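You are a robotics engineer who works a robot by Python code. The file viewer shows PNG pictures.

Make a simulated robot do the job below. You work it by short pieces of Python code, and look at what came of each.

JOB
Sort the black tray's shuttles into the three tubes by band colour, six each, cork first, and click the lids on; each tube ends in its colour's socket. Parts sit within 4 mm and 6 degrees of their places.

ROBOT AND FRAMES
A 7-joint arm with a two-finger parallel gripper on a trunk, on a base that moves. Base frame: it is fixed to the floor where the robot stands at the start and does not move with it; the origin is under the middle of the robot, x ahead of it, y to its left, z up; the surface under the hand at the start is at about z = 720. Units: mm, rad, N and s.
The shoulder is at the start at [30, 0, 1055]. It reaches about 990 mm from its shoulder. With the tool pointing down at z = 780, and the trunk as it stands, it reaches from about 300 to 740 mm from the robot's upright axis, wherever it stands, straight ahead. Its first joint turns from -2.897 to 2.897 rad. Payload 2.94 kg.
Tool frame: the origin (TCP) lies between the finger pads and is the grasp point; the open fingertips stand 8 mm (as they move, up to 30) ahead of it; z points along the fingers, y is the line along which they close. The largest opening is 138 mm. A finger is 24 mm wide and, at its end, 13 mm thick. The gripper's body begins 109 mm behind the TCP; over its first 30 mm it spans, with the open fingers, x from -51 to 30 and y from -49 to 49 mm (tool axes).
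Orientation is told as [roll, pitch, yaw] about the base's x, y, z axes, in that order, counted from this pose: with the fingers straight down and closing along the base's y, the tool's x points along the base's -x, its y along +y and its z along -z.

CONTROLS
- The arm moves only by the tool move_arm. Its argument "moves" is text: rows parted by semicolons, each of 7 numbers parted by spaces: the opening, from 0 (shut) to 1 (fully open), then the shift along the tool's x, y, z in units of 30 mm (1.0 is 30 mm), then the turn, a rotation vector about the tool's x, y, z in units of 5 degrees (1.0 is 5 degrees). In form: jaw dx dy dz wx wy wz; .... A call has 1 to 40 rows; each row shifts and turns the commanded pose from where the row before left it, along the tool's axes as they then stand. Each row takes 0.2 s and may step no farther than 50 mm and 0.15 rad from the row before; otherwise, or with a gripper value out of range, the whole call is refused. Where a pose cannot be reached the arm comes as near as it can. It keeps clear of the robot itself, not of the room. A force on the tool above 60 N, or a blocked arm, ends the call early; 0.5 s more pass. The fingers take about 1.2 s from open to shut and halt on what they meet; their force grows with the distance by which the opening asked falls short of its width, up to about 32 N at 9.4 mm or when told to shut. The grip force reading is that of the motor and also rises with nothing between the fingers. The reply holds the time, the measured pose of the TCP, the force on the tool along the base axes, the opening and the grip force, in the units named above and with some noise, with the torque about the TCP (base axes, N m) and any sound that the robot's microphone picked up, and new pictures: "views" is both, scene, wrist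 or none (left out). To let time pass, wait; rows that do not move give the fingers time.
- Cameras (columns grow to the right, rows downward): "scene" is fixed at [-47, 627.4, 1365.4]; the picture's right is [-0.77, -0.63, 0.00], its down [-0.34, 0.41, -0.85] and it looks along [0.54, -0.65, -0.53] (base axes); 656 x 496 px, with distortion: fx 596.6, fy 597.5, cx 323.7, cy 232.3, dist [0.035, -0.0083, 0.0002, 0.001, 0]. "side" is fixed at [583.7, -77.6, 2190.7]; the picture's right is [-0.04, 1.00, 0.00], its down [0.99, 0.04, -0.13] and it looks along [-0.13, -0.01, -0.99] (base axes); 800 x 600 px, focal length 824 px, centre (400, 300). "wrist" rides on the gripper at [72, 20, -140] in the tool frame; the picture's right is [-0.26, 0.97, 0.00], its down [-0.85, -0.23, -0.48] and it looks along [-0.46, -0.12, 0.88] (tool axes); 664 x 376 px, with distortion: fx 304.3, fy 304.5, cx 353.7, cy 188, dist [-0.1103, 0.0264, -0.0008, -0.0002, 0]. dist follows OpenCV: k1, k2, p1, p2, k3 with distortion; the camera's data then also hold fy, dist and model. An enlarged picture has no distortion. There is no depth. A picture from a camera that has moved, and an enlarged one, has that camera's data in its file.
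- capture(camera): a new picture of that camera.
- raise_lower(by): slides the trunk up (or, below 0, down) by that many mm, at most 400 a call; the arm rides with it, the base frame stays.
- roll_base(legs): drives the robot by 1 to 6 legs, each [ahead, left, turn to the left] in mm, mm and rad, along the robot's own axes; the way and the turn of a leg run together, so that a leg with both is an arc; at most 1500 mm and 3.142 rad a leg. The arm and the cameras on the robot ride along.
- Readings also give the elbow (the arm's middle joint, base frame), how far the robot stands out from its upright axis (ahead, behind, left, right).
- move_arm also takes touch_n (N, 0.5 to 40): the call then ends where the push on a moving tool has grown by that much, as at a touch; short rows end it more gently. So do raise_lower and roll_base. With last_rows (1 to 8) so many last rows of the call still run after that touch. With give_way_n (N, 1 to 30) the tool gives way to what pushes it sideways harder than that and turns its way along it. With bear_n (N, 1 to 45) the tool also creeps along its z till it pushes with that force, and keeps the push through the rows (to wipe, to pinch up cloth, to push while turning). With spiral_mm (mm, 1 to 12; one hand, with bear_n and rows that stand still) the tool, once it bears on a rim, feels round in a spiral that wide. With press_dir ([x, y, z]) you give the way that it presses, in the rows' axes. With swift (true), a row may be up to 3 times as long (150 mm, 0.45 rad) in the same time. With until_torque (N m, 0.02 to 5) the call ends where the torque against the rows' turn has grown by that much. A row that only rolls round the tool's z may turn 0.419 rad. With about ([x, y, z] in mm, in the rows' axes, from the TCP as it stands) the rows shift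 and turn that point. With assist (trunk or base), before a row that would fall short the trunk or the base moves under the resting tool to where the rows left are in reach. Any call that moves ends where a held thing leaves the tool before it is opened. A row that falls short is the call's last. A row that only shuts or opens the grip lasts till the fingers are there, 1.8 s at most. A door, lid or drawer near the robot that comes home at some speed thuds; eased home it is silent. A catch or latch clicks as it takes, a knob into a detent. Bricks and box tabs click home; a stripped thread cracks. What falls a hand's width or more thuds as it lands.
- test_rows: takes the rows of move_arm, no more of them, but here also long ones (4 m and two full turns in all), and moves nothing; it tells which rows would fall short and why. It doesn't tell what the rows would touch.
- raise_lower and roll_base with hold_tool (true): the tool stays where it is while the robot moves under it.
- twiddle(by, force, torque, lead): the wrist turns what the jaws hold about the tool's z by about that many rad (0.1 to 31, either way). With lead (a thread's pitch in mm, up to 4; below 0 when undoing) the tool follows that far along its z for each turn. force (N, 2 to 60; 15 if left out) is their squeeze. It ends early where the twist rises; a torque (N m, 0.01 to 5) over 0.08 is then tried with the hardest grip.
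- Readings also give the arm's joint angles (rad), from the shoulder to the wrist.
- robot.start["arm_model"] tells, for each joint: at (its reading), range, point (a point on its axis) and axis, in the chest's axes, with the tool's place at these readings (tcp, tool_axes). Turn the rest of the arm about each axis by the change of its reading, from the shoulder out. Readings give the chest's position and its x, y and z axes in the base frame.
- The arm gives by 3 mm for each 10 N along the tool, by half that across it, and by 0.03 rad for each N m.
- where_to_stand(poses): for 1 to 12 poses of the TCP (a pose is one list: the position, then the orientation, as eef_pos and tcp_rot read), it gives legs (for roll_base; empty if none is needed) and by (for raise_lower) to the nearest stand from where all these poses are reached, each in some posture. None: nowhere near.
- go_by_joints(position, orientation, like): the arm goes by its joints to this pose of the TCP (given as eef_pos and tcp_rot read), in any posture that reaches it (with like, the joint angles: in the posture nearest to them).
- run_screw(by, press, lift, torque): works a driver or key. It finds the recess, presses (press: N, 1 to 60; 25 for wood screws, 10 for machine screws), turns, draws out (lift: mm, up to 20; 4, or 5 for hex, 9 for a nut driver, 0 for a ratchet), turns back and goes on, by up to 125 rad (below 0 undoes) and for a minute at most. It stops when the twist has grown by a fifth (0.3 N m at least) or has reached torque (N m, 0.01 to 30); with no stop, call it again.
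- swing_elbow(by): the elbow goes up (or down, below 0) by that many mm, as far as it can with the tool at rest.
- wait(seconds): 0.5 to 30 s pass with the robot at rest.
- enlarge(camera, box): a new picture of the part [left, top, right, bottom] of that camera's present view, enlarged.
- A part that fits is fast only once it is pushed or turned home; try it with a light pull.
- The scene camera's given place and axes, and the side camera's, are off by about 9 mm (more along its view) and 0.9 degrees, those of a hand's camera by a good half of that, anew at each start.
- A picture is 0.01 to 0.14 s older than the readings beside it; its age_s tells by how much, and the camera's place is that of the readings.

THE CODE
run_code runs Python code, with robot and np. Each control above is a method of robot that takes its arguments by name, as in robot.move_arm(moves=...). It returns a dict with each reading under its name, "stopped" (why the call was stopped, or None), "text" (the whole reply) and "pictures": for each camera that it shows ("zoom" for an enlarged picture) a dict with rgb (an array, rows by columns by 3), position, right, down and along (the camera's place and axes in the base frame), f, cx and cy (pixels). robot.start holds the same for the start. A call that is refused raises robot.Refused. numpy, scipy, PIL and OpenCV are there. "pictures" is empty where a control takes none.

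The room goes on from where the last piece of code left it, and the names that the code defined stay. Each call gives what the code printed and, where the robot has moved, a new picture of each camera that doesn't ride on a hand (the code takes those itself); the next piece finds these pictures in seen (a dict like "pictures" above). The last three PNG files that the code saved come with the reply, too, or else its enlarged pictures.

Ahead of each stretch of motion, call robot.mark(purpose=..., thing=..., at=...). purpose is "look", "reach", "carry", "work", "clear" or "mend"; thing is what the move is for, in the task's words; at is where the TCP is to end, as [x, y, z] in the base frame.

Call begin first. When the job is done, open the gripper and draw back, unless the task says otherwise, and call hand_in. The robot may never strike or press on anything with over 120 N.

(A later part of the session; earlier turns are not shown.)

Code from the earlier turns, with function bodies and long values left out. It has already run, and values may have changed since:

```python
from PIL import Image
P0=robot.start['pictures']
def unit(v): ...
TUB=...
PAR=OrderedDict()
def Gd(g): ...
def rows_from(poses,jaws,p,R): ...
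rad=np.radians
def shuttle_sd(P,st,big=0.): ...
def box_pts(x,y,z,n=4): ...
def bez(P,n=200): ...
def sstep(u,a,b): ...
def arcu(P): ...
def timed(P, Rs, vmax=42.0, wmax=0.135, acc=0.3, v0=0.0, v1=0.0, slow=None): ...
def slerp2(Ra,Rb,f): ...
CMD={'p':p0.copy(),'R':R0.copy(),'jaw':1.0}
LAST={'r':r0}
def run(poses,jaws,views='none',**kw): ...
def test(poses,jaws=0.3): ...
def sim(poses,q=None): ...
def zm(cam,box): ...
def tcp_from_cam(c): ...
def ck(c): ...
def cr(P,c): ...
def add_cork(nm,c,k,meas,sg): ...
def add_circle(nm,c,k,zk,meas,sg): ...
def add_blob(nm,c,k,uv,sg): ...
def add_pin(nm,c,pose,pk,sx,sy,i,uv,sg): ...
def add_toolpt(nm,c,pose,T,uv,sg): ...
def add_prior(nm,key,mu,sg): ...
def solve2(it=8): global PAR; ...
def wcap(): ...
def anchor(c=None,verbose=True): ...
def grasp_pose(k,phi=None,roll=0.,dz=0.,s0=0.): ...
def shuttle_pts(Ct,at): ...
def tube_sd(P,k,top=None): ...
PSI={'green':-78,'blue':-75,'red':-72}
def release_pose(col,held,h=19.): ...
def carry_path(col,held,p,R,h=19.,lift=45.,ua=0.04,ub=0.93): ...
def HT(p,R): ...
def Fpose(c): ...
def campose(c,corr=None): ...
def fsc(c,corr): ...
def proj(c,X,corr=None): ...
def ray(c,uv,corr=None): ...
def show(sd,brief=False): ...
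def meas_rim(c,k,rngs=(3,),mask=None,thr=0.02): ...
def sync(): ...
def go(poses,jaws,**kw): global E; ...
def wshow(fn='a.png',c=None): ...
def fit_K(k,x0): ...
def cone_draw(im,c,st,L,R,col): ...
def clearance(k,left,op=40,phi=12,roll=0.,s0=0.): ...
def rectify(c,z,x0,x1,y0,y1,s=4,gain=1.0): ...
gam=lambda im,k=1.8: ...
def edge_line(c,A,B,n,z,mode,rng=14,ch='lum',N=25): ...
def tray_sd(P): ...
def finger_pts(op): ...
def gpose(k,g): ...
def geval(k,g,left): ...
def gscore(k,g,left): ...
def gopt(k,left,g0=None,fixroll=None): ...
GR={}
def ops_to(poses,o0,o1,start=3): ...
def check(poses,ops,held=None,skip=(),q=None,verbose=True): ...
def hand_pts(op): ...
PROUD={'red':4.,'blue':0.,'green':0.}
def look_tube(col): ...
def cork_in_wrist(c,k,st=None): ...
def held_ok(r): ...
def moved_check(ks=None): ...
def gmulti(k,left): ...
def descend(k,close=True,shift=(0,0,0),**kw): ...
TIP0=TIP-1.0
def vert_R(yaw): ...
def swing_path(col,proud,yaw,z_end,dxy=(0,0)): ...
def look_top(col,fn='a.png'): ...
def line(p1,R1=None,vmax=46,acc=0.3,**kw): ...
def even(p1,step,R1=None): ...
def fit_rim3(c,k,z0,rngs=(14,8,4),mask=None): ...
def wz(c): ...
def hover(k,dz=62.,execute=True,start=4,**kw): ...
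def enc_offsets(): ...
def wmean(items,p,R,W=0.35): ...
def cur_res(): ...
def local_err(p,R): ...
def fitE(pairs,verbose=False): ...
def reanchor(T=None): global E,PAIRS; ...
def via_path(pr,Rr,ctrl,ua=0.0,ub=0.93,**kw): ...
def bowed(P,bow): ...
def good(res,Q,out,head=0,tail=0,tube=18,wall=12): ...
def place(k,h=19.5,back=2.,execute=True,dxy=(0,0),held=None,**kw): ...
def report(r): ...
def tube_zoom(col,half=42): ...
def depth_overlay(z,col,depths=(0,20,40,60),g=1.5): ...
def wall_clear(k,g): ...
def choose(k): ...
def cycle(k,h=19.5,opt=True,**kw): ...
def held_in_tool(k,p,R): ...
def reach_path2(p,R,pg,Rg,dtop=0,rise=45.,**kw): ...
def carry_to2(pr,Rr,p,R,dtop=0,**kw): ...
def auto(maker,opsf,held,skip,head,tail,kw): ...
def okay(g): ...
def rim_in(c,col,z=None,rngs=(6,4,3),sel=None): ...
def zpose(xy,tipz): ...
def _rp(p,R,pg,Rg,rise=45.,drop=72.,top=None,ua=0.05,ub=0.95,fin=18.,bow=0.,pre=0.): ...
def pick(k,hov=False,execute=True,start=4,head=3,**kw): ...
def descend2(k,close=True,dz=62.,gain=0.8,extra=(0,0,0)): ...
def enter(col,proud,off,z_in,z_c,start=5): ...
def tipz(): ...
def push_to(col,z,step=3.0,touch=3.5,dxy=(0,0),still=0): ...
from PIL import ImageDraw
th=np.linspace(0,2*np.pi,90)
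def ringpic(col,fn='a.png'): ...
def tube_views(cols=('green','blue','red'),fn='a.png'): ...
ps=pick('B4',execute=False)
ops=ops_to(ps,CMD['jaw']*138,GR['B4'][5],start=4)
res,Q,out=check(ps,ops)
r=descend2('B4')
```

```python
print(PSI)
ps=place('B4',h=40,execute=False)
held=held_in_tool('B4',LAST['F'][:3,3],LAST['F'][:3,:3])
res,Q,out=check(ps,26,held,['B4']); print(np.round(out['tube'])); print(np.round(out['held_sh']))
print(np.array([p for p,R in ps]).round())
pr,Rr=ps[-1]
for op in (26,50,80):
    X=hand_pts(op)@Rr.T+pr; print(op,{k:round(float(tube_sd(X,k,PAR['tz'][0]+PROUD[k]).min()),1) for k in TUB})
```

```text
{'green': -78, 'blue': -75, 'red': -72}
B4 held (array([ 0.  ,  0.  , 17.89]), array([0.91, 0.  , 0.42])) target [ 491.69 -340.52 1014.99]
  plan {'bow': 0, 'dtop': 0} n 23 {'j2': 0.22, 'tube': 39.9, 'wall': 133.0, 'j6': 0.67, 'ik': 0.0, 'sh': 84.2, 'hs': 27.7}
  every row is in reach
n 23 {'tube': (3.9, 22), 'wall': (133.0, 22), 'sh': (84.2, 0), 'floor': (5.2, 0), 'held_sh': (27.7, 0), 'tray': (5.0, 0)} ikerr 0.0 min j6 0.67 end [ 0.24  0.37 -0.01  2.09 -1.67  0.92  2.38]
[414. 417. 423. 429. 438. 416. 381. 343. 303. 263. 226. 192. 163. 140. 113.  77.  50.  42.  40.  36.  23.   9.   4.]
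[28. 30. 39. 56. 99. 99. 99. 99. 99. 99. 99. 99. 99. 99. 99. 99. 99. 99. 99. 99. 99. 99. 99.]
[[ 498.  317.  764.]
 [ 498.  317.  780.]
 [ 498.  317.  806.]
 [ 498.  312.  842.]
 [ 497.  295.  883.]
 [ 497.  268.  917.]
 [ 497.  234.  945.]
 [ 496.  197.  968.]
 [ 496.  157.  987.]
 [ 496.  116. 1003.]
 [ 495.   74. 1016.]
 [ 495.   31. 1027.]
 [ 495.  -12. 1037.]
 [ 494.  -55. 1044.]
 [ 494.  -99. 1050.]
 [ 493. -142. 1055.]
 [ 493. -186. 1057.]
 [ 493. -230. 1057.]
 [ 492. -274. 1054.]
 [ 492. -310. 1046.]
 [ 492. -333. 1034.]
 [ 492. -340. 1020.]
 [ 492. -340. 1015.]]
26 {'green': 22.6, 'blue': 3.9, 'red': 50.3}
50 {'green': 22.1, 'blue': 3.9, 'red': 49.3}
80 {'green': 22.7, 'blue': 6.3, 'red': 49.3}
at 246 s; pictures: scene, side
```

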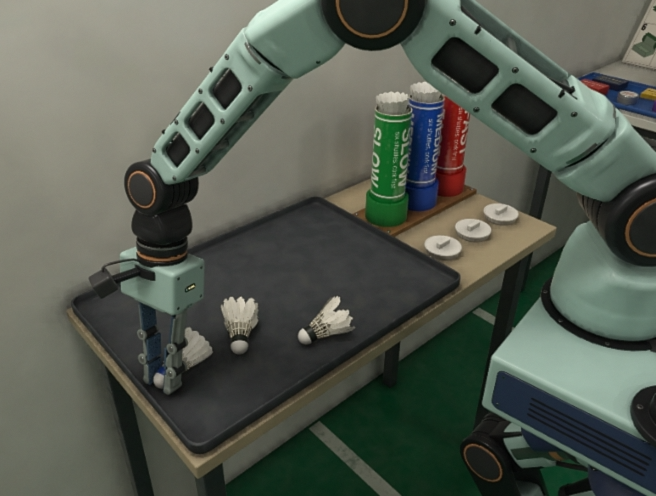

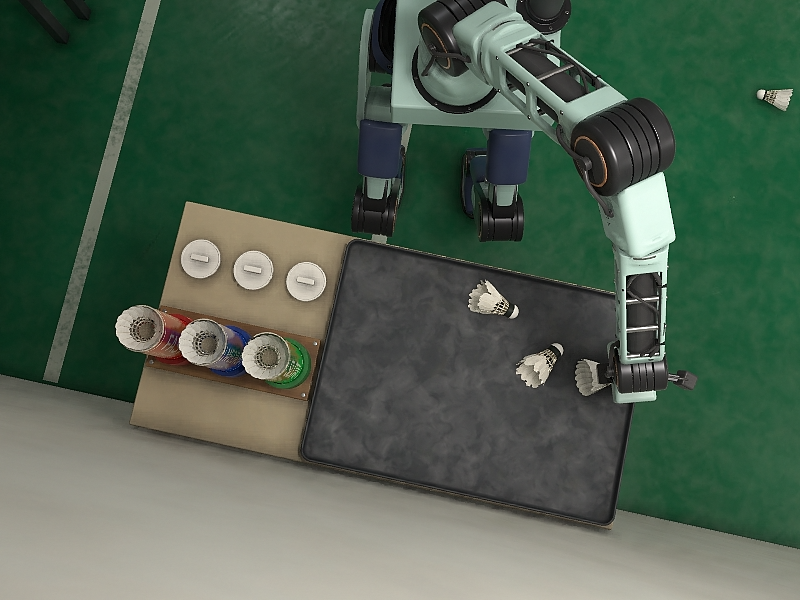

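```python
r=place('B4',h=40); look_top('blue'); moved_check()
```

```text
B4 held (array([ 0.  ,  0.  , 17.89]), array([0.91, 0.  , 0.42])) target [ 491.69 -340.52 1014.99]
  plan {'bow': 0, 'dtop': 0} n 23 {'j2': 0.22, 'tube': 39.9, 'wall': 133.0, 'j6': 0.67, 'ik': 0.0, 'sh': 84.2, 'hs': 27.7}
  every row is in reach
t 251.7 stop None w 80.4 gf 0.1 F [0.1, -0.1, -0.03] q [-0.592, 0.618, -1.037, 2.084, -1.393, 0.463, 2.351] []
  F-pose [ 491.63 -340.98 1014.99] off [-0.11 -0.62  0.46] deg [-0.14  0.22  0.17]
  to target [-0.06 -0.46  0.  ]
changed or hidden: {}
at 252 s; pictures: scene, side, a.png
```

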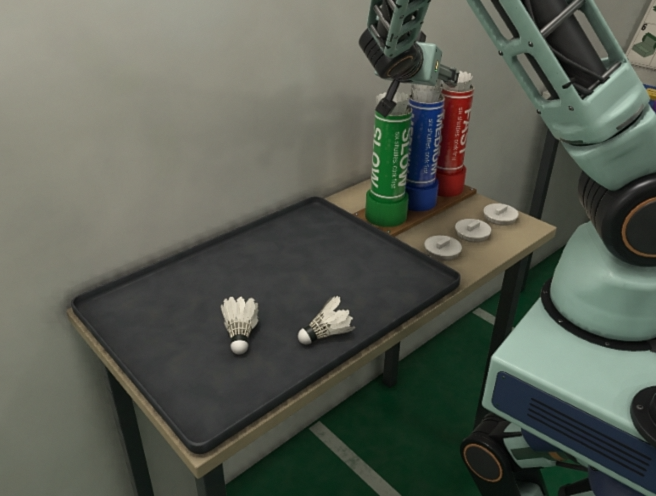

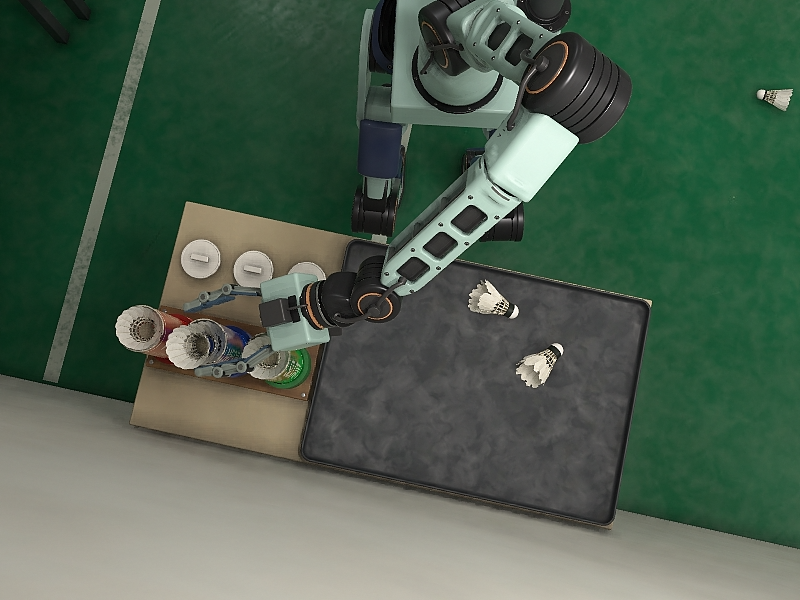

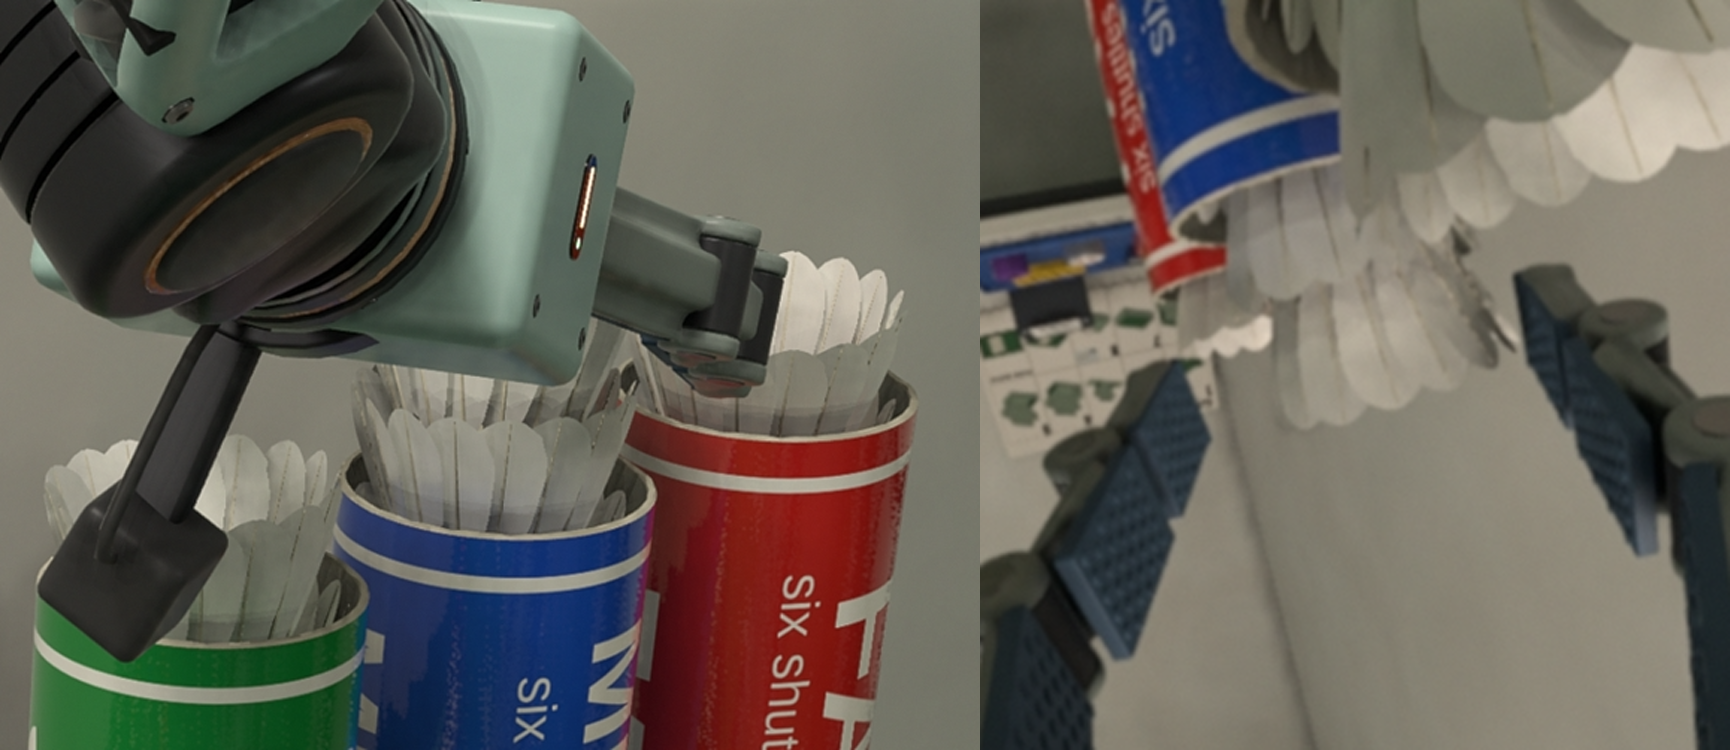

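```python
def ring_overlay(cam_z,C,ax,r=30.3,I=None,colr='red',s=1):
    ax=unit(ax); e1=unit(np.cross(ax,[0,1,0])); e2=np.cross(ax,e1); d=ImageDraw.Draw(I)
    for t in th:
        u=proj(cam_z,C+r*(np.cos(t)*e1+np.sin(t)*e2)); u=(u+0.5)*s-0.5; d.ellipse([u[0]-1.5,u[1]-1.5,u[0]+1.5,u[1]+1.5],fill=colr)
uv=proj(dict(P0['side'],cam='side'),np.r_[PAR['blue'],985]); zs=zm('side',[uv[0]-48,uv[1]-36,uv[0]+48,uv[1]+36])
I=Image.fromarray(zs['rgb']); 
ring_overlay(zs,np.r_[PAR['blue'],967.5+40],[0,0,1],I=I); ring_overlay(zs,np.r_[PAR['blue'],967.5],[0,0,1],r=33.7,I=I,colr='cyan'); I.save('a.png')
zw=zm('wrist',[260,60,460,230]); I=Image.fromarray(zw['rgb']); ring_overlay(zw,np.r_[PAR['blue'],967.5+40],[0,0,1],I=I); ring_overlay(zw,np.r_[PAR['blue'],967.5],[0,0,1],r=33.7,I=I,colr='cyan'); I.save('b.png')
```

```text
at 252 s; pictures: a.png, b.png
```

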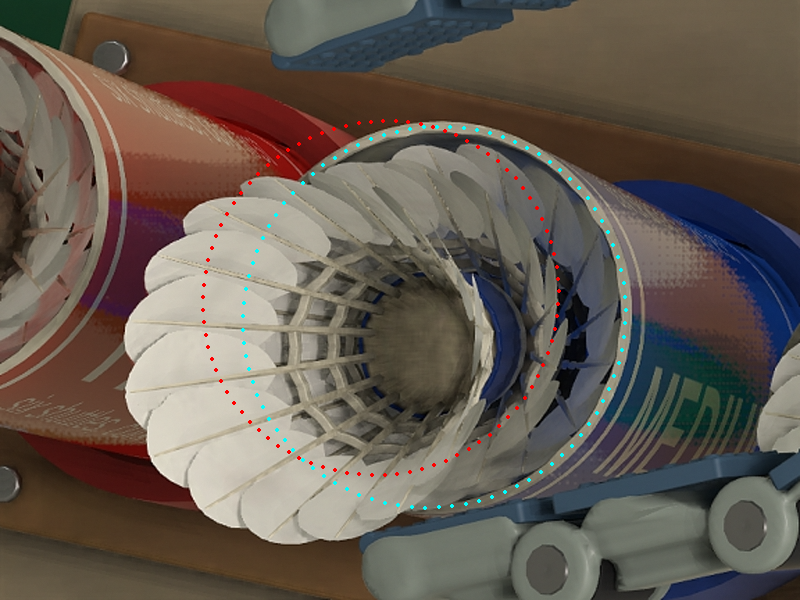

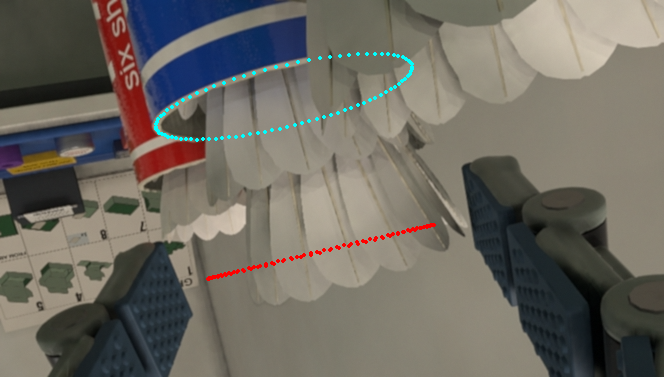

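```python
PROUD['blue']=48.
off=(8.,-9.)
poses=swing_path('blue',48,rad(100),30,dxy=off)
pe,Rv=poses[-1]; pc=pe+np.r_[-np.array(off),20-30]
poses=poses+[(pe+(pc-pe)*[0.55,0.55,0.6],Rv),(pc,Rv)]
ops=ops_to(poses,CMD['jaw']*138,7,start=5)
res,Q,out=check(poses,ops); print(test(poses))
Cr=np.r_[PAR['blue']+np.array([11.3,-12.5]),967.5+44]; ax=unit([7.9,-5.9,60]); e1=unit(np.cross(ax,[0,1,0])); e2=np.cross(ax,e1)
SKP=np.vstack([Cr-ax*d+(30.5-d*0.29)*(np.cos(t)*e1+np.sin(t)*e2) for d in range(0,40,3) for t in th])
from scipy.spatial import cKDTree
KT=cKDTree(SKP)
for (p,R),op,q in zip(poses,ops,Q):
    X=hand_pts(op)@R.T+p; tip=p+R[:,2]*TIP0
    print((tip-np.r_[PAR['blue'],967.5]).round(),round(op),'skirt',KT.query(X)[0].min().round(1),{k:round(float(tube_sd(X,k,PAR['tz'][0]+PROUD[k]).min())) for k in ('green','red')},q[:7].round(2))
```

```text
n 16 {'tube': (-29.7, 15), 'wall': (98.0, 11), 'sh': (99.0, 0), 'floor': (252.6, 0), 'held_sh': (99.0, 0), 'tray': (292.5, 0)} ikerr 0.0 min j6 0.79 end [ 0.66  0.62  0.    1.17 -0.    1.35  0.74]
every row is in reach
[ 1. -5. 41.] 80 skirt 3.2 {'green': 26, 'red': 51} [ 0.22  0.36 -0.04  2.08 -1.66  0.91  2.36]
[ 1. -5. 53.] 80 skirt 5.0 {'green': 37, 'red': 56} [ 0.24  0.34 -0.02  2.08 -1.64  0.91  2.32]
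[ 1. -5. 69.] 80 skirt 15.8 {'green': 55, 'red': 65} [ 0.28  0.28 -0.    2.01 -1.45  0.85  2.1 ]
[ 2. -5. 74.] 80 skirt 21.7 {'green': 63, 'red': 70} [ 0.33  0.25  0.01  1.93 -1.22  0.8   1.85]
[ 3. -6. 74.] 80 skirt 23.1 {'green': 66, 'red': 71} [ 0.37  0.26  0.02  1.84 -0.98  0.79  1.61]
[ 4. -6. 74.] 7 skirt 16.9 {'green': 68, 'red': 72} [ 0.42  0.28  0.02  1.74 -0.75  0.83  1.38]
[ 5. -7. 74.] 7 skirt 18.1 {'green': 69, 'red': 71} [ 0.47  0.31  0.02  1.62 -0.55  0.91  1.19]
[ 6. -8. 74.] 7 skirt 19.4 {'green': 70, 'red': 69} [ 0.51  0.36  0.02  1.5  -0.39  1.01  1.03]
[ 7. -8. 74.] 7 skirt 20.8 {'green': 71, 'red': 68} [ 0.56  0.43  0.02  1.36 -0.26  1.14  0.91]
[ 8. -9. 73.] 7 skirt 21.7 {'green': 71, 'red': 66} [ 0.6   0.51  0.01  1.22 -0.15  1.28  0.83]
[ 8. -9. 65.] 7 skirt 15.0 {'green': 67, 'red': 58} [ 0.64  0.6   0.02  1.08 -0.06  1.41  0.77]
[ 8. -9. 46.] 7 skirt 4.4 {'green': 58, 'red': 45} [ 0.67  0.66  0.01  1.03 -0.01  1.45  0.74]
[ 8. -9. 34.] 7 skirt 3.0 {'green': 55, 'red': 39} [ 0.66  0.66  0.01  1.06 -0.01  1.42  0.74]
[ 8. -9. 29.] 7 skirt 2.3 {'green': 54, 'red': 38} [ 0.66  0.66  0.01  1.07 -0.    1.41  0.74]
[ 3. -4. 23.] 7 skirt 0.3 {'green': 49, 'red': 42} [ 0.66  0.64  0.01  1.13 -0.    1.38  0.74]
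[-0.  0. 19.] 7 skirt 0.2 {'green': 45, 'red': 46} [ 0.66  0.62  0.    1.17 -0.    1.35  0.74]
at 252 s; pictures: scene, side
```

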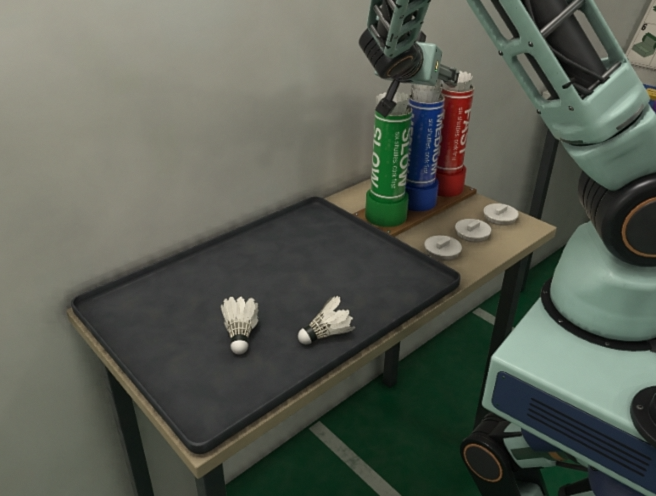

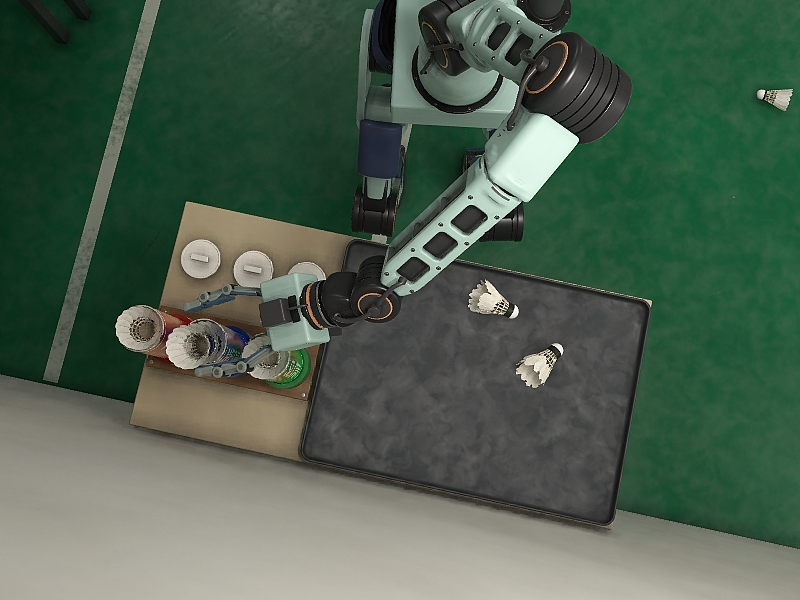

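```python
r=enter('blue',48,(8.,-9.),30,20,start=4); print(tipz()); zc=look_top('blue')
```

```text
n 16 {'tube': (-29.7, 15), 'wall': (98.0, 11), 'sh': (99.0, 0), 'floor': (252.6, 0), 'held_sh': (99.0, 0), 'tray': (292.5, 0)} ikerr 0.0 min j6 0.79 end [ 0.66  0.62  0.    1.17 -0.    1.35  0.74]
every row is in reach [  5.   5.   5.  13.  16.  17.  18.  19.  20.  21.  15.  -3. -16. -20. -26. -30.] j2 0.25424841773405793
t 255.3 stop None w 7.4 gf 0.2 F [-0.9, 0.6, 0.6] q [0.45, 0.644, -0.354, 1.169, 0.215, 1.361, 0.611] []
  F-pose [ 496.68 -358.2  1012.28] off [ 0.64 -0.34 -0.26] deg [-0.01 -0.31  0.22]
19.135778935394228
at 255 s; pictures: scene, side, a.png
```

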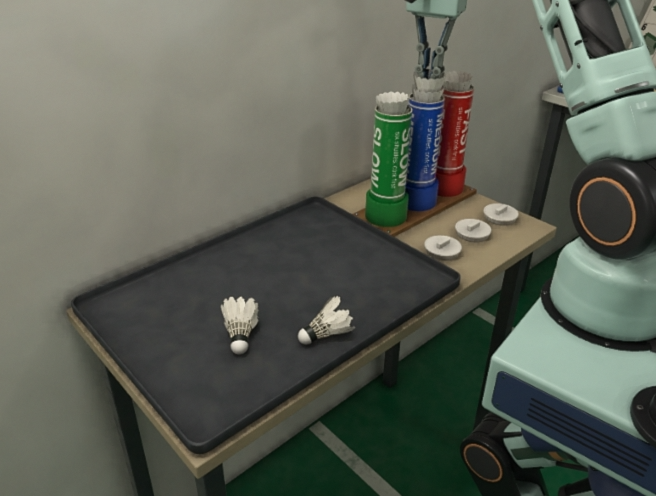

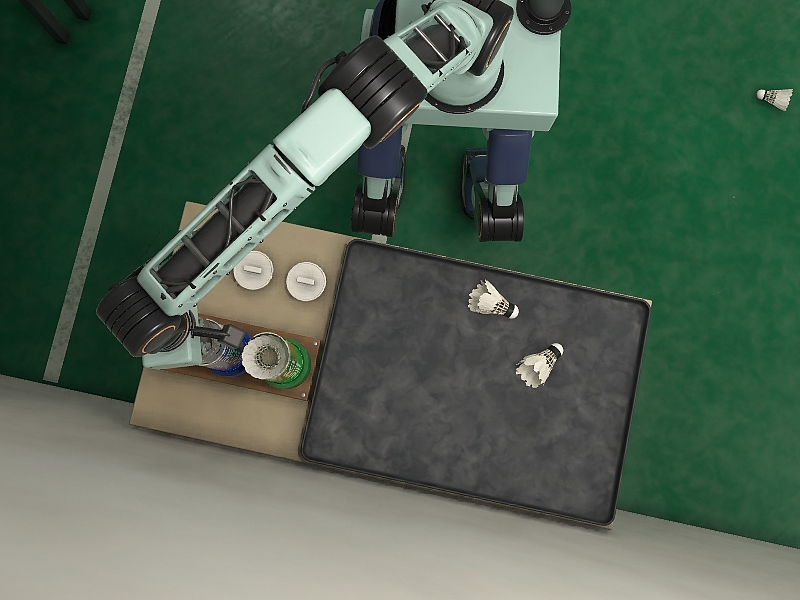

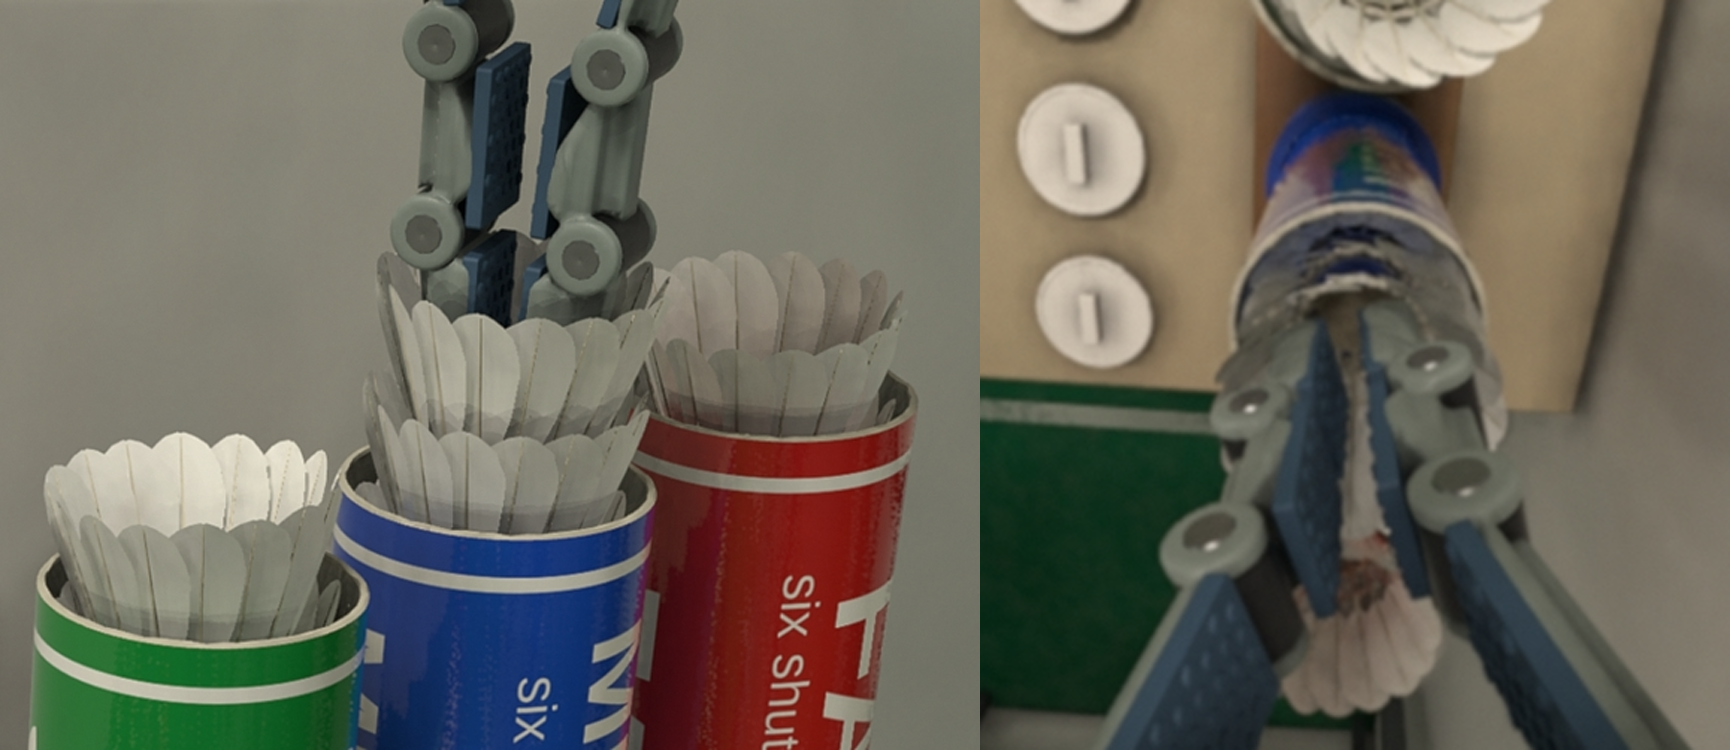

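```python
r=push_to('blue',-38,step=3.0,touch=5); print(r['wrist_force']); _=ringpic('blue')
```

```text
t 259.8 stop None w 7.4 gf 0.1 F [-0.3, 0.7, 2.0] q [0.449, 0.681, -0.344, 1.271, 0.229, 1.223, 0.595] []
  F-pose [ 496.59 -358.59  955.19] off [ 0.49 -0.7  -0.05] deg [-0.1  -0.22  0.15]
  tips at -38.0
[-0.3, 0.7, 2.0]
rim wrist [ 1.82 -1.07] scene [-0.37  0.51]
at 260 s; pictures: scene, side, a.png
```

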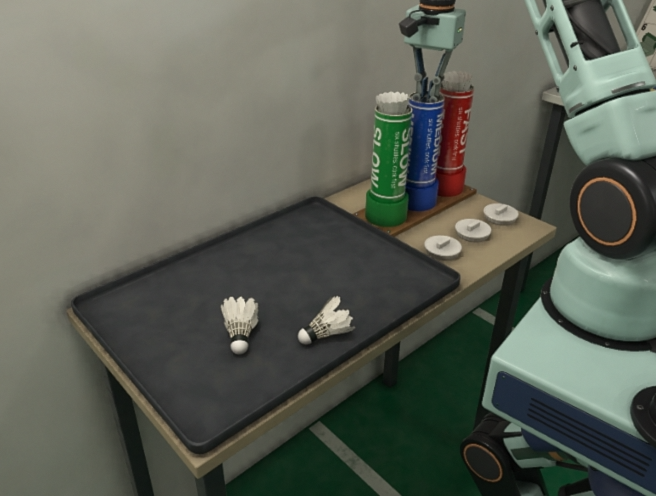

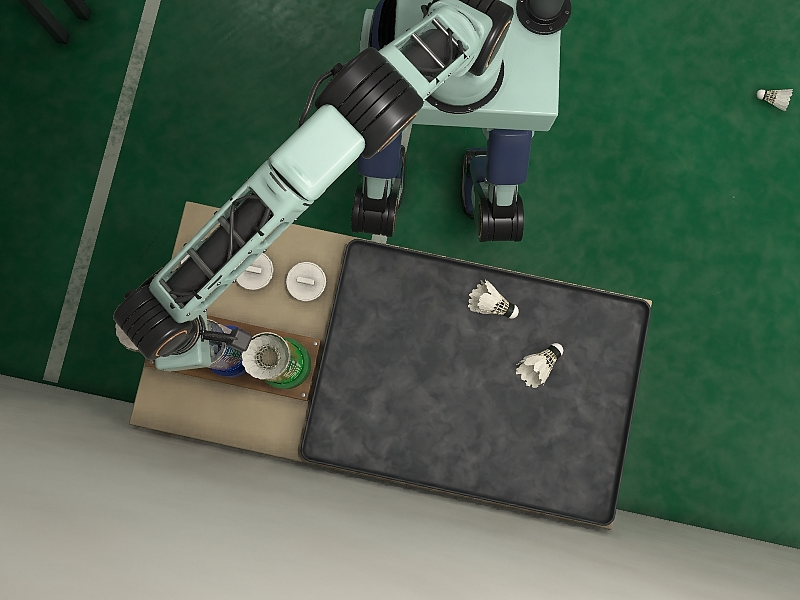

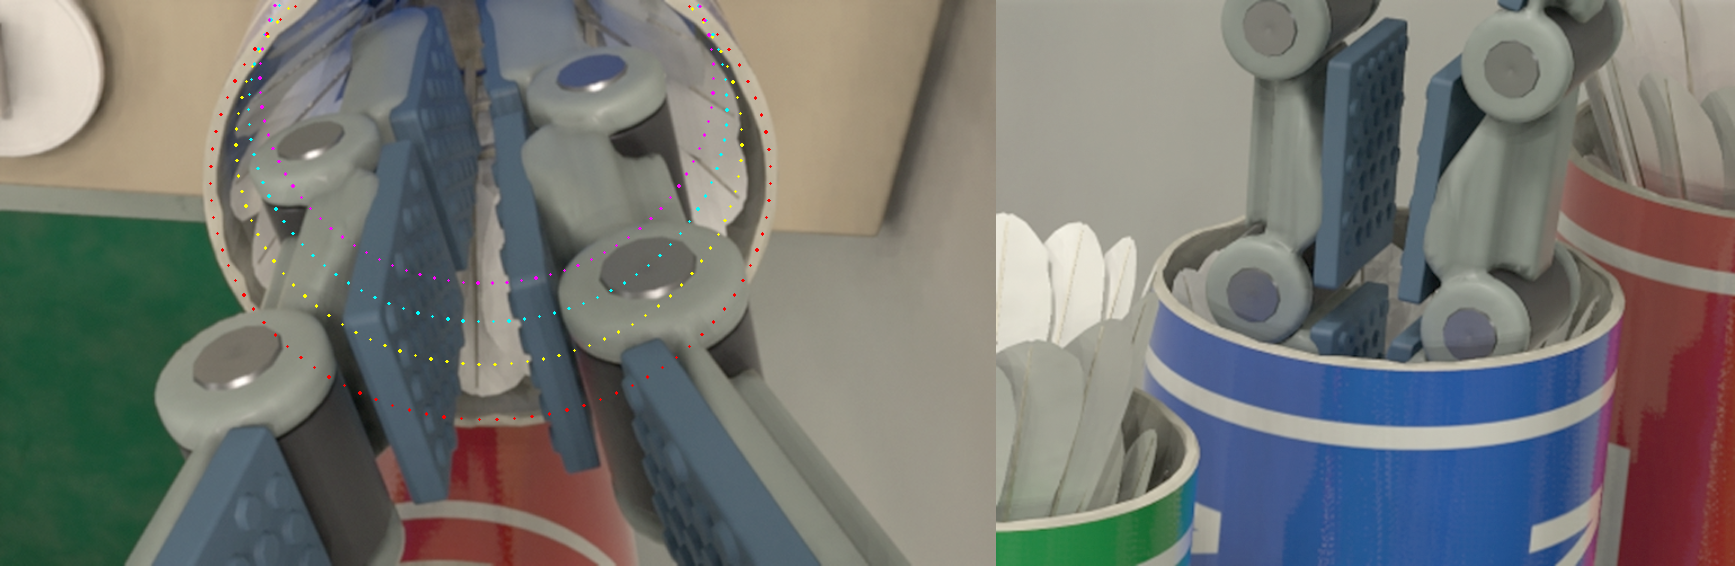

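```python
r=push_to('blue',-49,step=2.2,touch=5); print(r['wrist_force']); _=ringpic('blue')
```

```text
t 261.2 stop None w 7.6 gf 0.1 F [0.3, -0.6, 3.0] q [0.449, 0.689, -0.342, 1.288, 0.232, 1.199, 0.592] []
  F-pose [ 494.89 -358.88  944.08] off [-1.21 -0.98 -0.16] deg [-0.01 -0.19  0.21]
  tips at -49.0
[0.3, -0.6, 3.0]
rim wrist [ 0.51 -1.33] scene [-0.16  1.04]
at 261 s; pictures: scene, side, a.png
```

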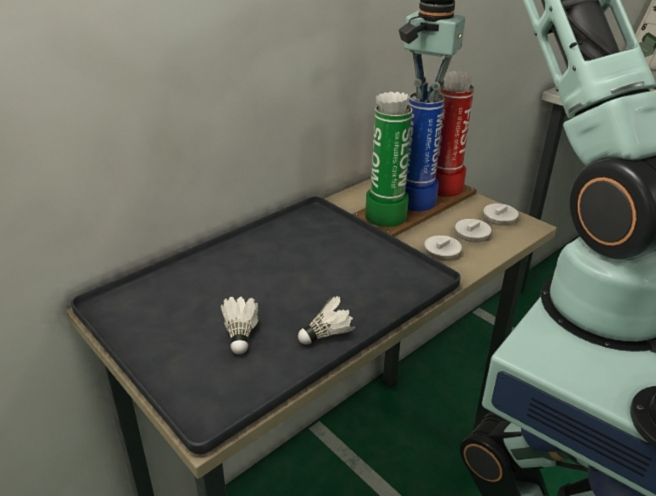

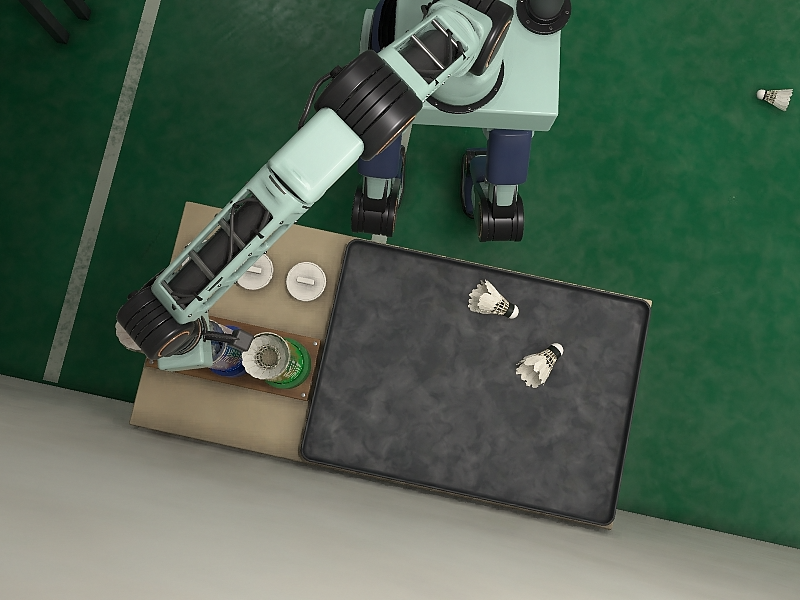

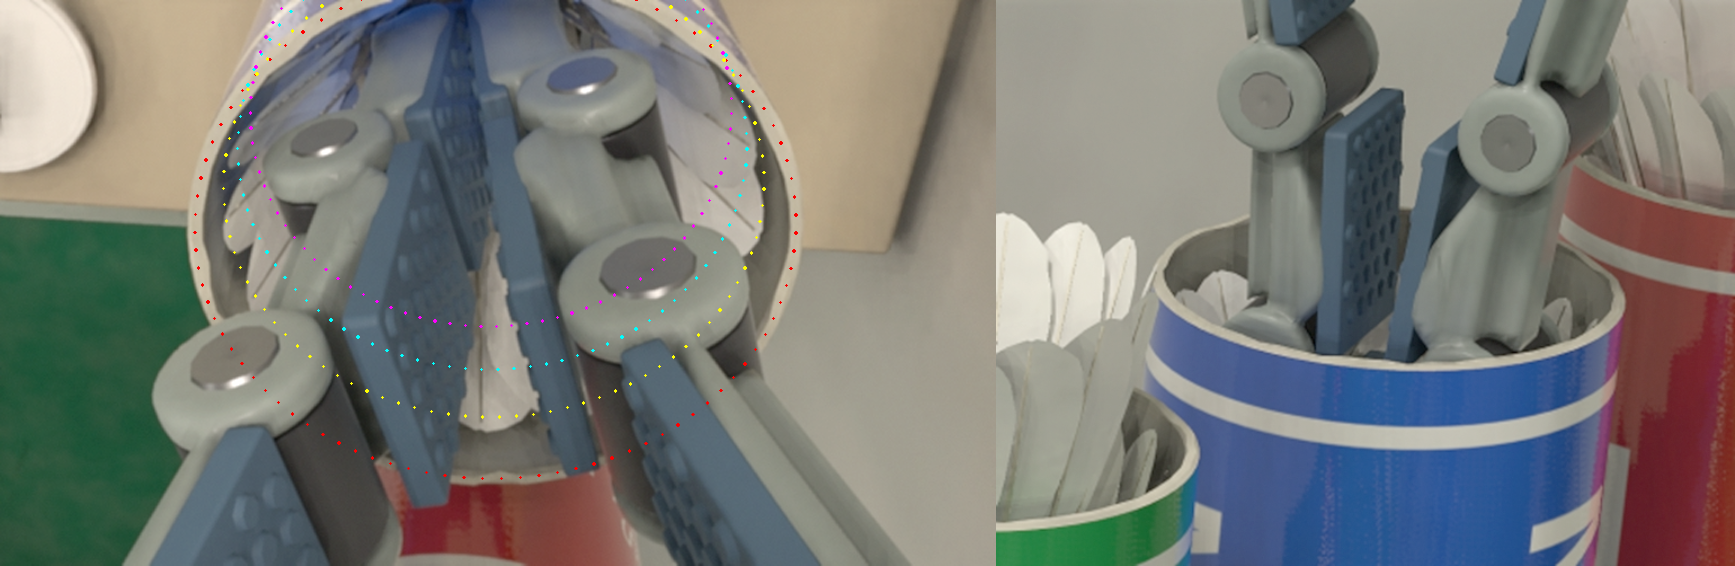

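```python
p0=CMD['p'].copy()
robot.mark(purpose='clear',thing='blue tube',at=(p0+[0,0,22]).round().tolist())
poses=[(p0+[0,0,dz],CMD['R']) for dz in (0,2,6,13,22)]
r=go(poses,0.0); print(tipz()); _=ringpic('blue')
```

```text
t 263.1 stop None w 0.2 gf 9.7 F [-0.1, 0.5, -0.4] q [0.445, 0.67, -0.347, 1.258, 0.225, 1.246, 0.607] []
  F-pose [ 496.61 -356.54  964.22] off [ 0.52  1.35 -2.02] deg [ 0.03 -0.23 -0.23]
-27.371363187137945
rim wrist [1.68 0.66] scene [-0.15  0.98]
at 263 s; pictures: scene, side, a.png
```

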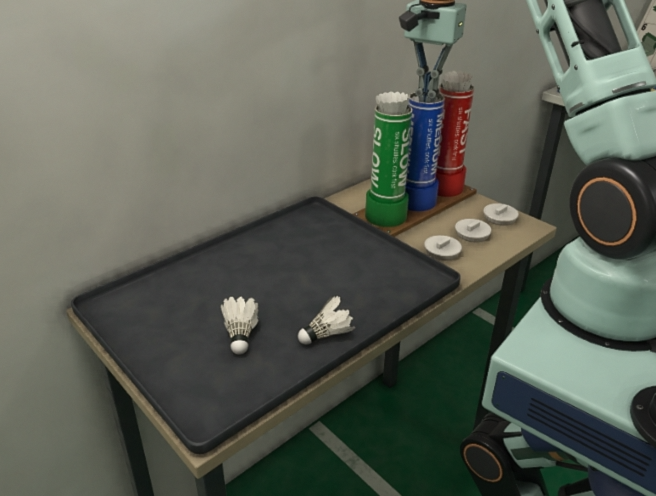

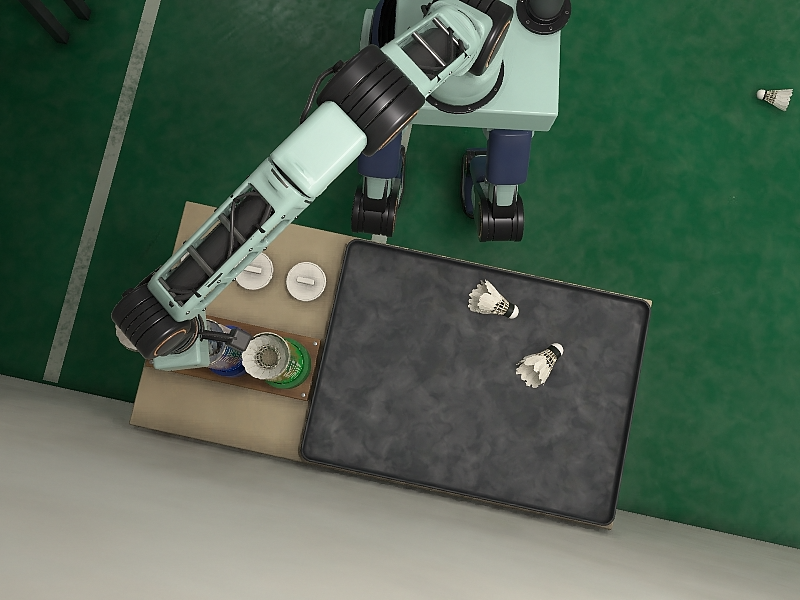

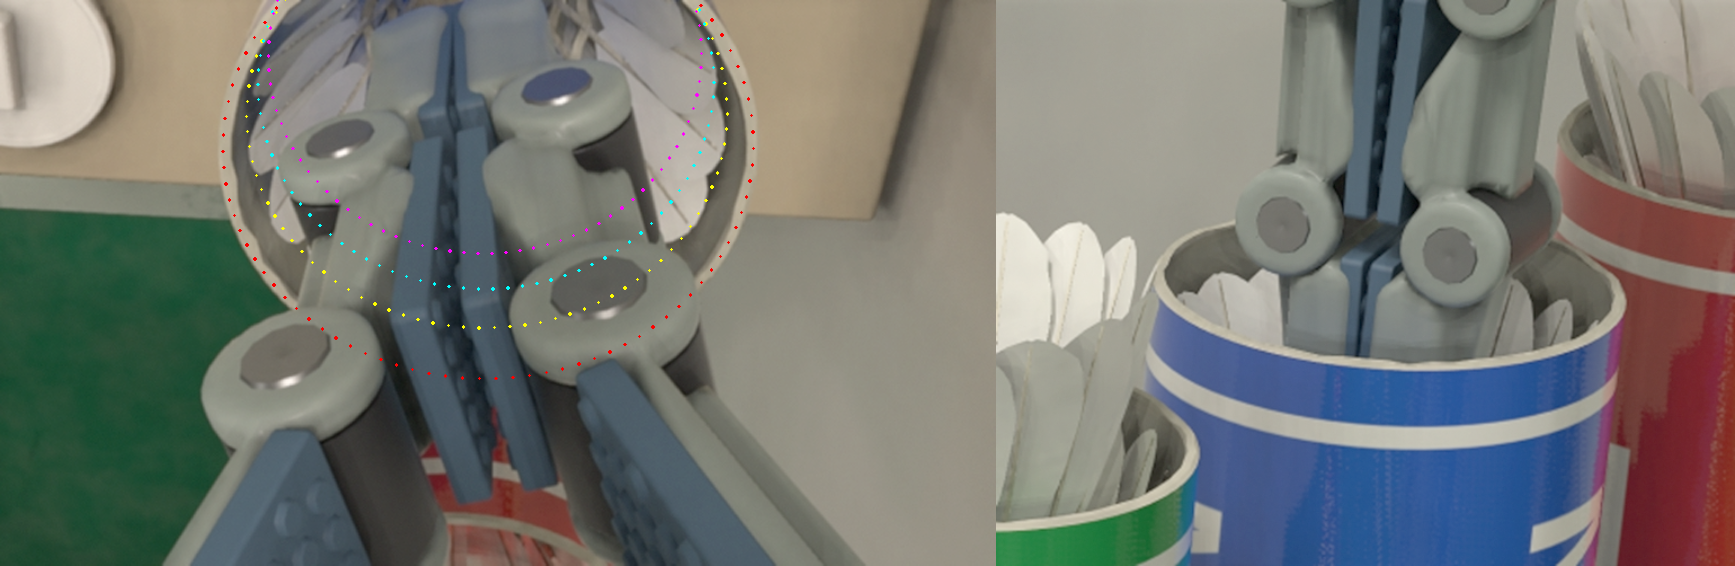

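```python
PROUD['blue']=0.
PAR['blue']=np.array(PAR['blue'])+[-0.1,0.4]; PAR['red']=np.array(PAR['red'])+[-0.5,0.9]
def hop_path(col,z_in,clear,off=(0,0),z0=8.):
    p=CMD['p'].copy(); top=PAR['tz'][0]+TIP0; Rv=vert_R(rad(100))
    e=np.r_[PAR[col]+np.array(off),top+z_in]; e=e-local_err(e,Rv)
    a=np.r_[p[:2],top+z0]; b=np.r_[e[:2],top+PROUD[col]+4]; H=top+clear
    P=np.vstack([np.linspace(p,a,15)[:-1],bez([a,np.r_[a[:2],H+4],np.r_[a[:2]*0.8+b[:2]*0.2,H+4],np.r_[a[:2]*0.2+b[:2]*0.8,H+4],np.r_[b[:2],H+4],b]),np.linspace(b,e,15)[1:]])
    return timed(P,slerp2(CMD['R'],Rv,arcu(P)),vmax=24,acc=0.35)
def hop(col,z_in,clear,off=(0,0),execute=True):
    poses=hop_path(col,z_in,clear,off)
    ops=[0 if p[2]-TIP0<PAR['tz'][0]+5 and i<5 else 7 for i,(p,R) in enumerate(poses)]
    res,Q,out=check(poses,ops); t=test(poses); print(t,np.round(out['tube'])); print(np.array([p-np.r_[PAR[col],PAR['tz'][0]+TIP0] for p,R in poses]).round(),ops)
    if not execute: return
    assert t=='every row is in reach'
    robot.mark(purpose='reach',thing='top shuttle in the %s tube'%col,at=poses[-1][0].round().tolist())
    return go(poses,[o/138 for o in ops])
hop('red',-4,44,execute=False)
```

```text
n 11 {'tube': (-26.2, 0), 'wall': (107.5, 2), 'sh': (99.0, 0), 'floor': (213.9, 0), 'held_sh': (99.0, 0), 'tray': (298.4, 0)} ikerr 0.0 min j6 1.25 end [ 0.79  0.82 -0.    0.89  0.    1.43  0.61]
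every row is in reach [-26. -18.  -1.  20.  29.  25.  23.  12.  -9. -21. -25.]
[[ 15.  95. -23.]
 [ 15.  95. -11.]
 [ 15.  94.  10.]
 [ 14.  88.  33.]
 [ 11.  68.  44.]
 [  7.  45.  46.]
 [  3.  21.  44.]
 [ -0.   2.  33.]
 [ -0.   0.  12.]
 [ -0.   0.  -0.]
 [ -0.   0.  -4.]] [0, 0, 7, 7, 7, 7, 7, 7, 7, 7, 7]
at 263 s; pictures: scene, side
```

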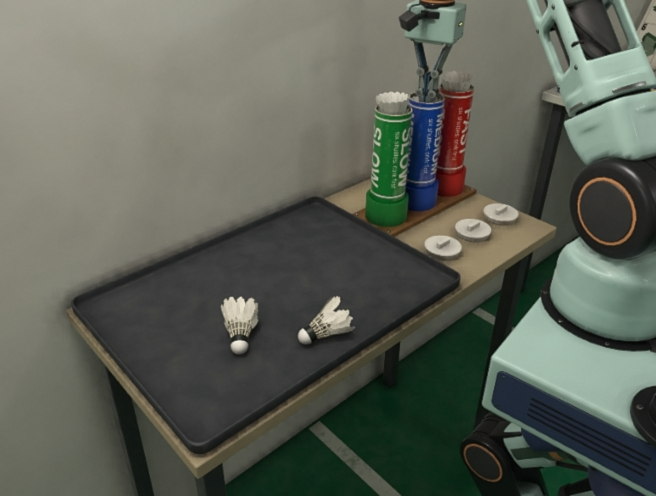

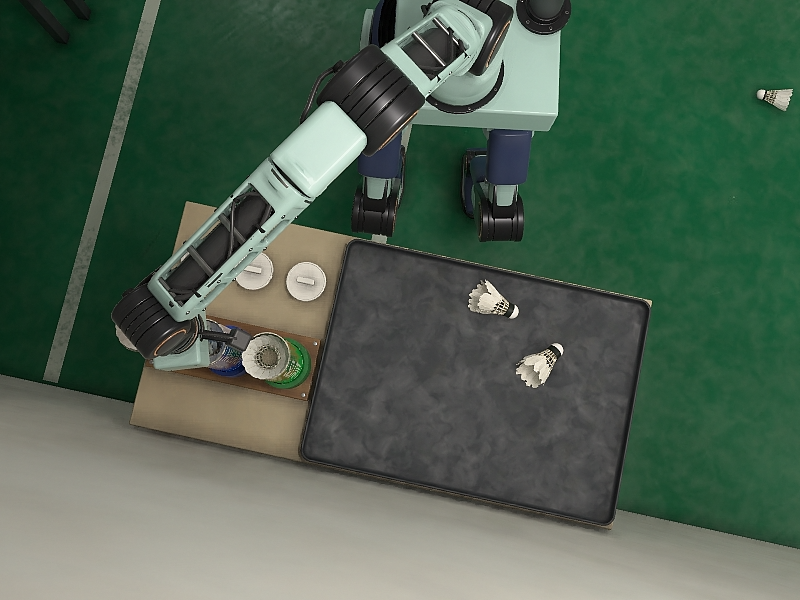

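```python
r=hop('red',-4,42)
if r['stopped'] is None and np.linalg.norm(r['wrist_force'])<2:
    r=push_to('red',-41,step=3.0,touch=5)
print(r['wrist_force']); _=ringpic('red')
```

```text
n 11 {'tube': (-26.3, 0), 'wall': (107.5, 2), 'sh': (99.0, 0), 'floor': (213.9, 0), 'held_sh': (99.0, 0), 'tray': (298.4, 0)} ikerr 0.0 min j6 1.25 end [ 0.79  0.82 -0.    0.89  0.    1.43  0.61]
every row is in reach [-26. -18.  -2.  19.  28.  23.  22.  11.  -9. -21. -25.]
[[ 15.  95. -23.]
 [ 15.  95. -11.]
 [ 15.  94.   9.]
 [ 14.  88.  31.]
 [ 11.  68.  42.]
 [  7.  45.  44.]
 [  3.  21.  43.]
 [ -0.   2.  32.]
 [ -0.   0.  12.]
 [ -0.   0.  -0.]
 [ -0.   0.  -4.]] [0, 0, 7, 7, 7, 7, 7, 7, 7, 7, 7]
t 265.7 stop None w 7.9 gf 0.0 F [0.1, -0.6, -0.8] q [0.635, 0.836, -0.342, 0.899, 0.255, 1.44, 0.497] []
  F-pose [ 481.38 -451.51  986.17] off [ 1.19  0.52 -2.71] deg [ 0.01 -0.15 -0.24]
t 268.8 stop None w 7.7 gf 0.0 F [-0.4, -1.1, 3.8] q [0.628, 0.848, -0.339, 0.976, 0.26, 1.351, 0.487] []
  F-pose [ 480.77 -452.69  952.55] off [ 0.54 -0.72  0.31] deg [-0.01 -0.28 -0.2 ]
  tips at -41.0
[-0.4, -1.1, 3.8]
rim wrist [ 2.13 -0.76] scene [-0.25 -0.36]
at 269 s; pictures: scene, side, a.png
```

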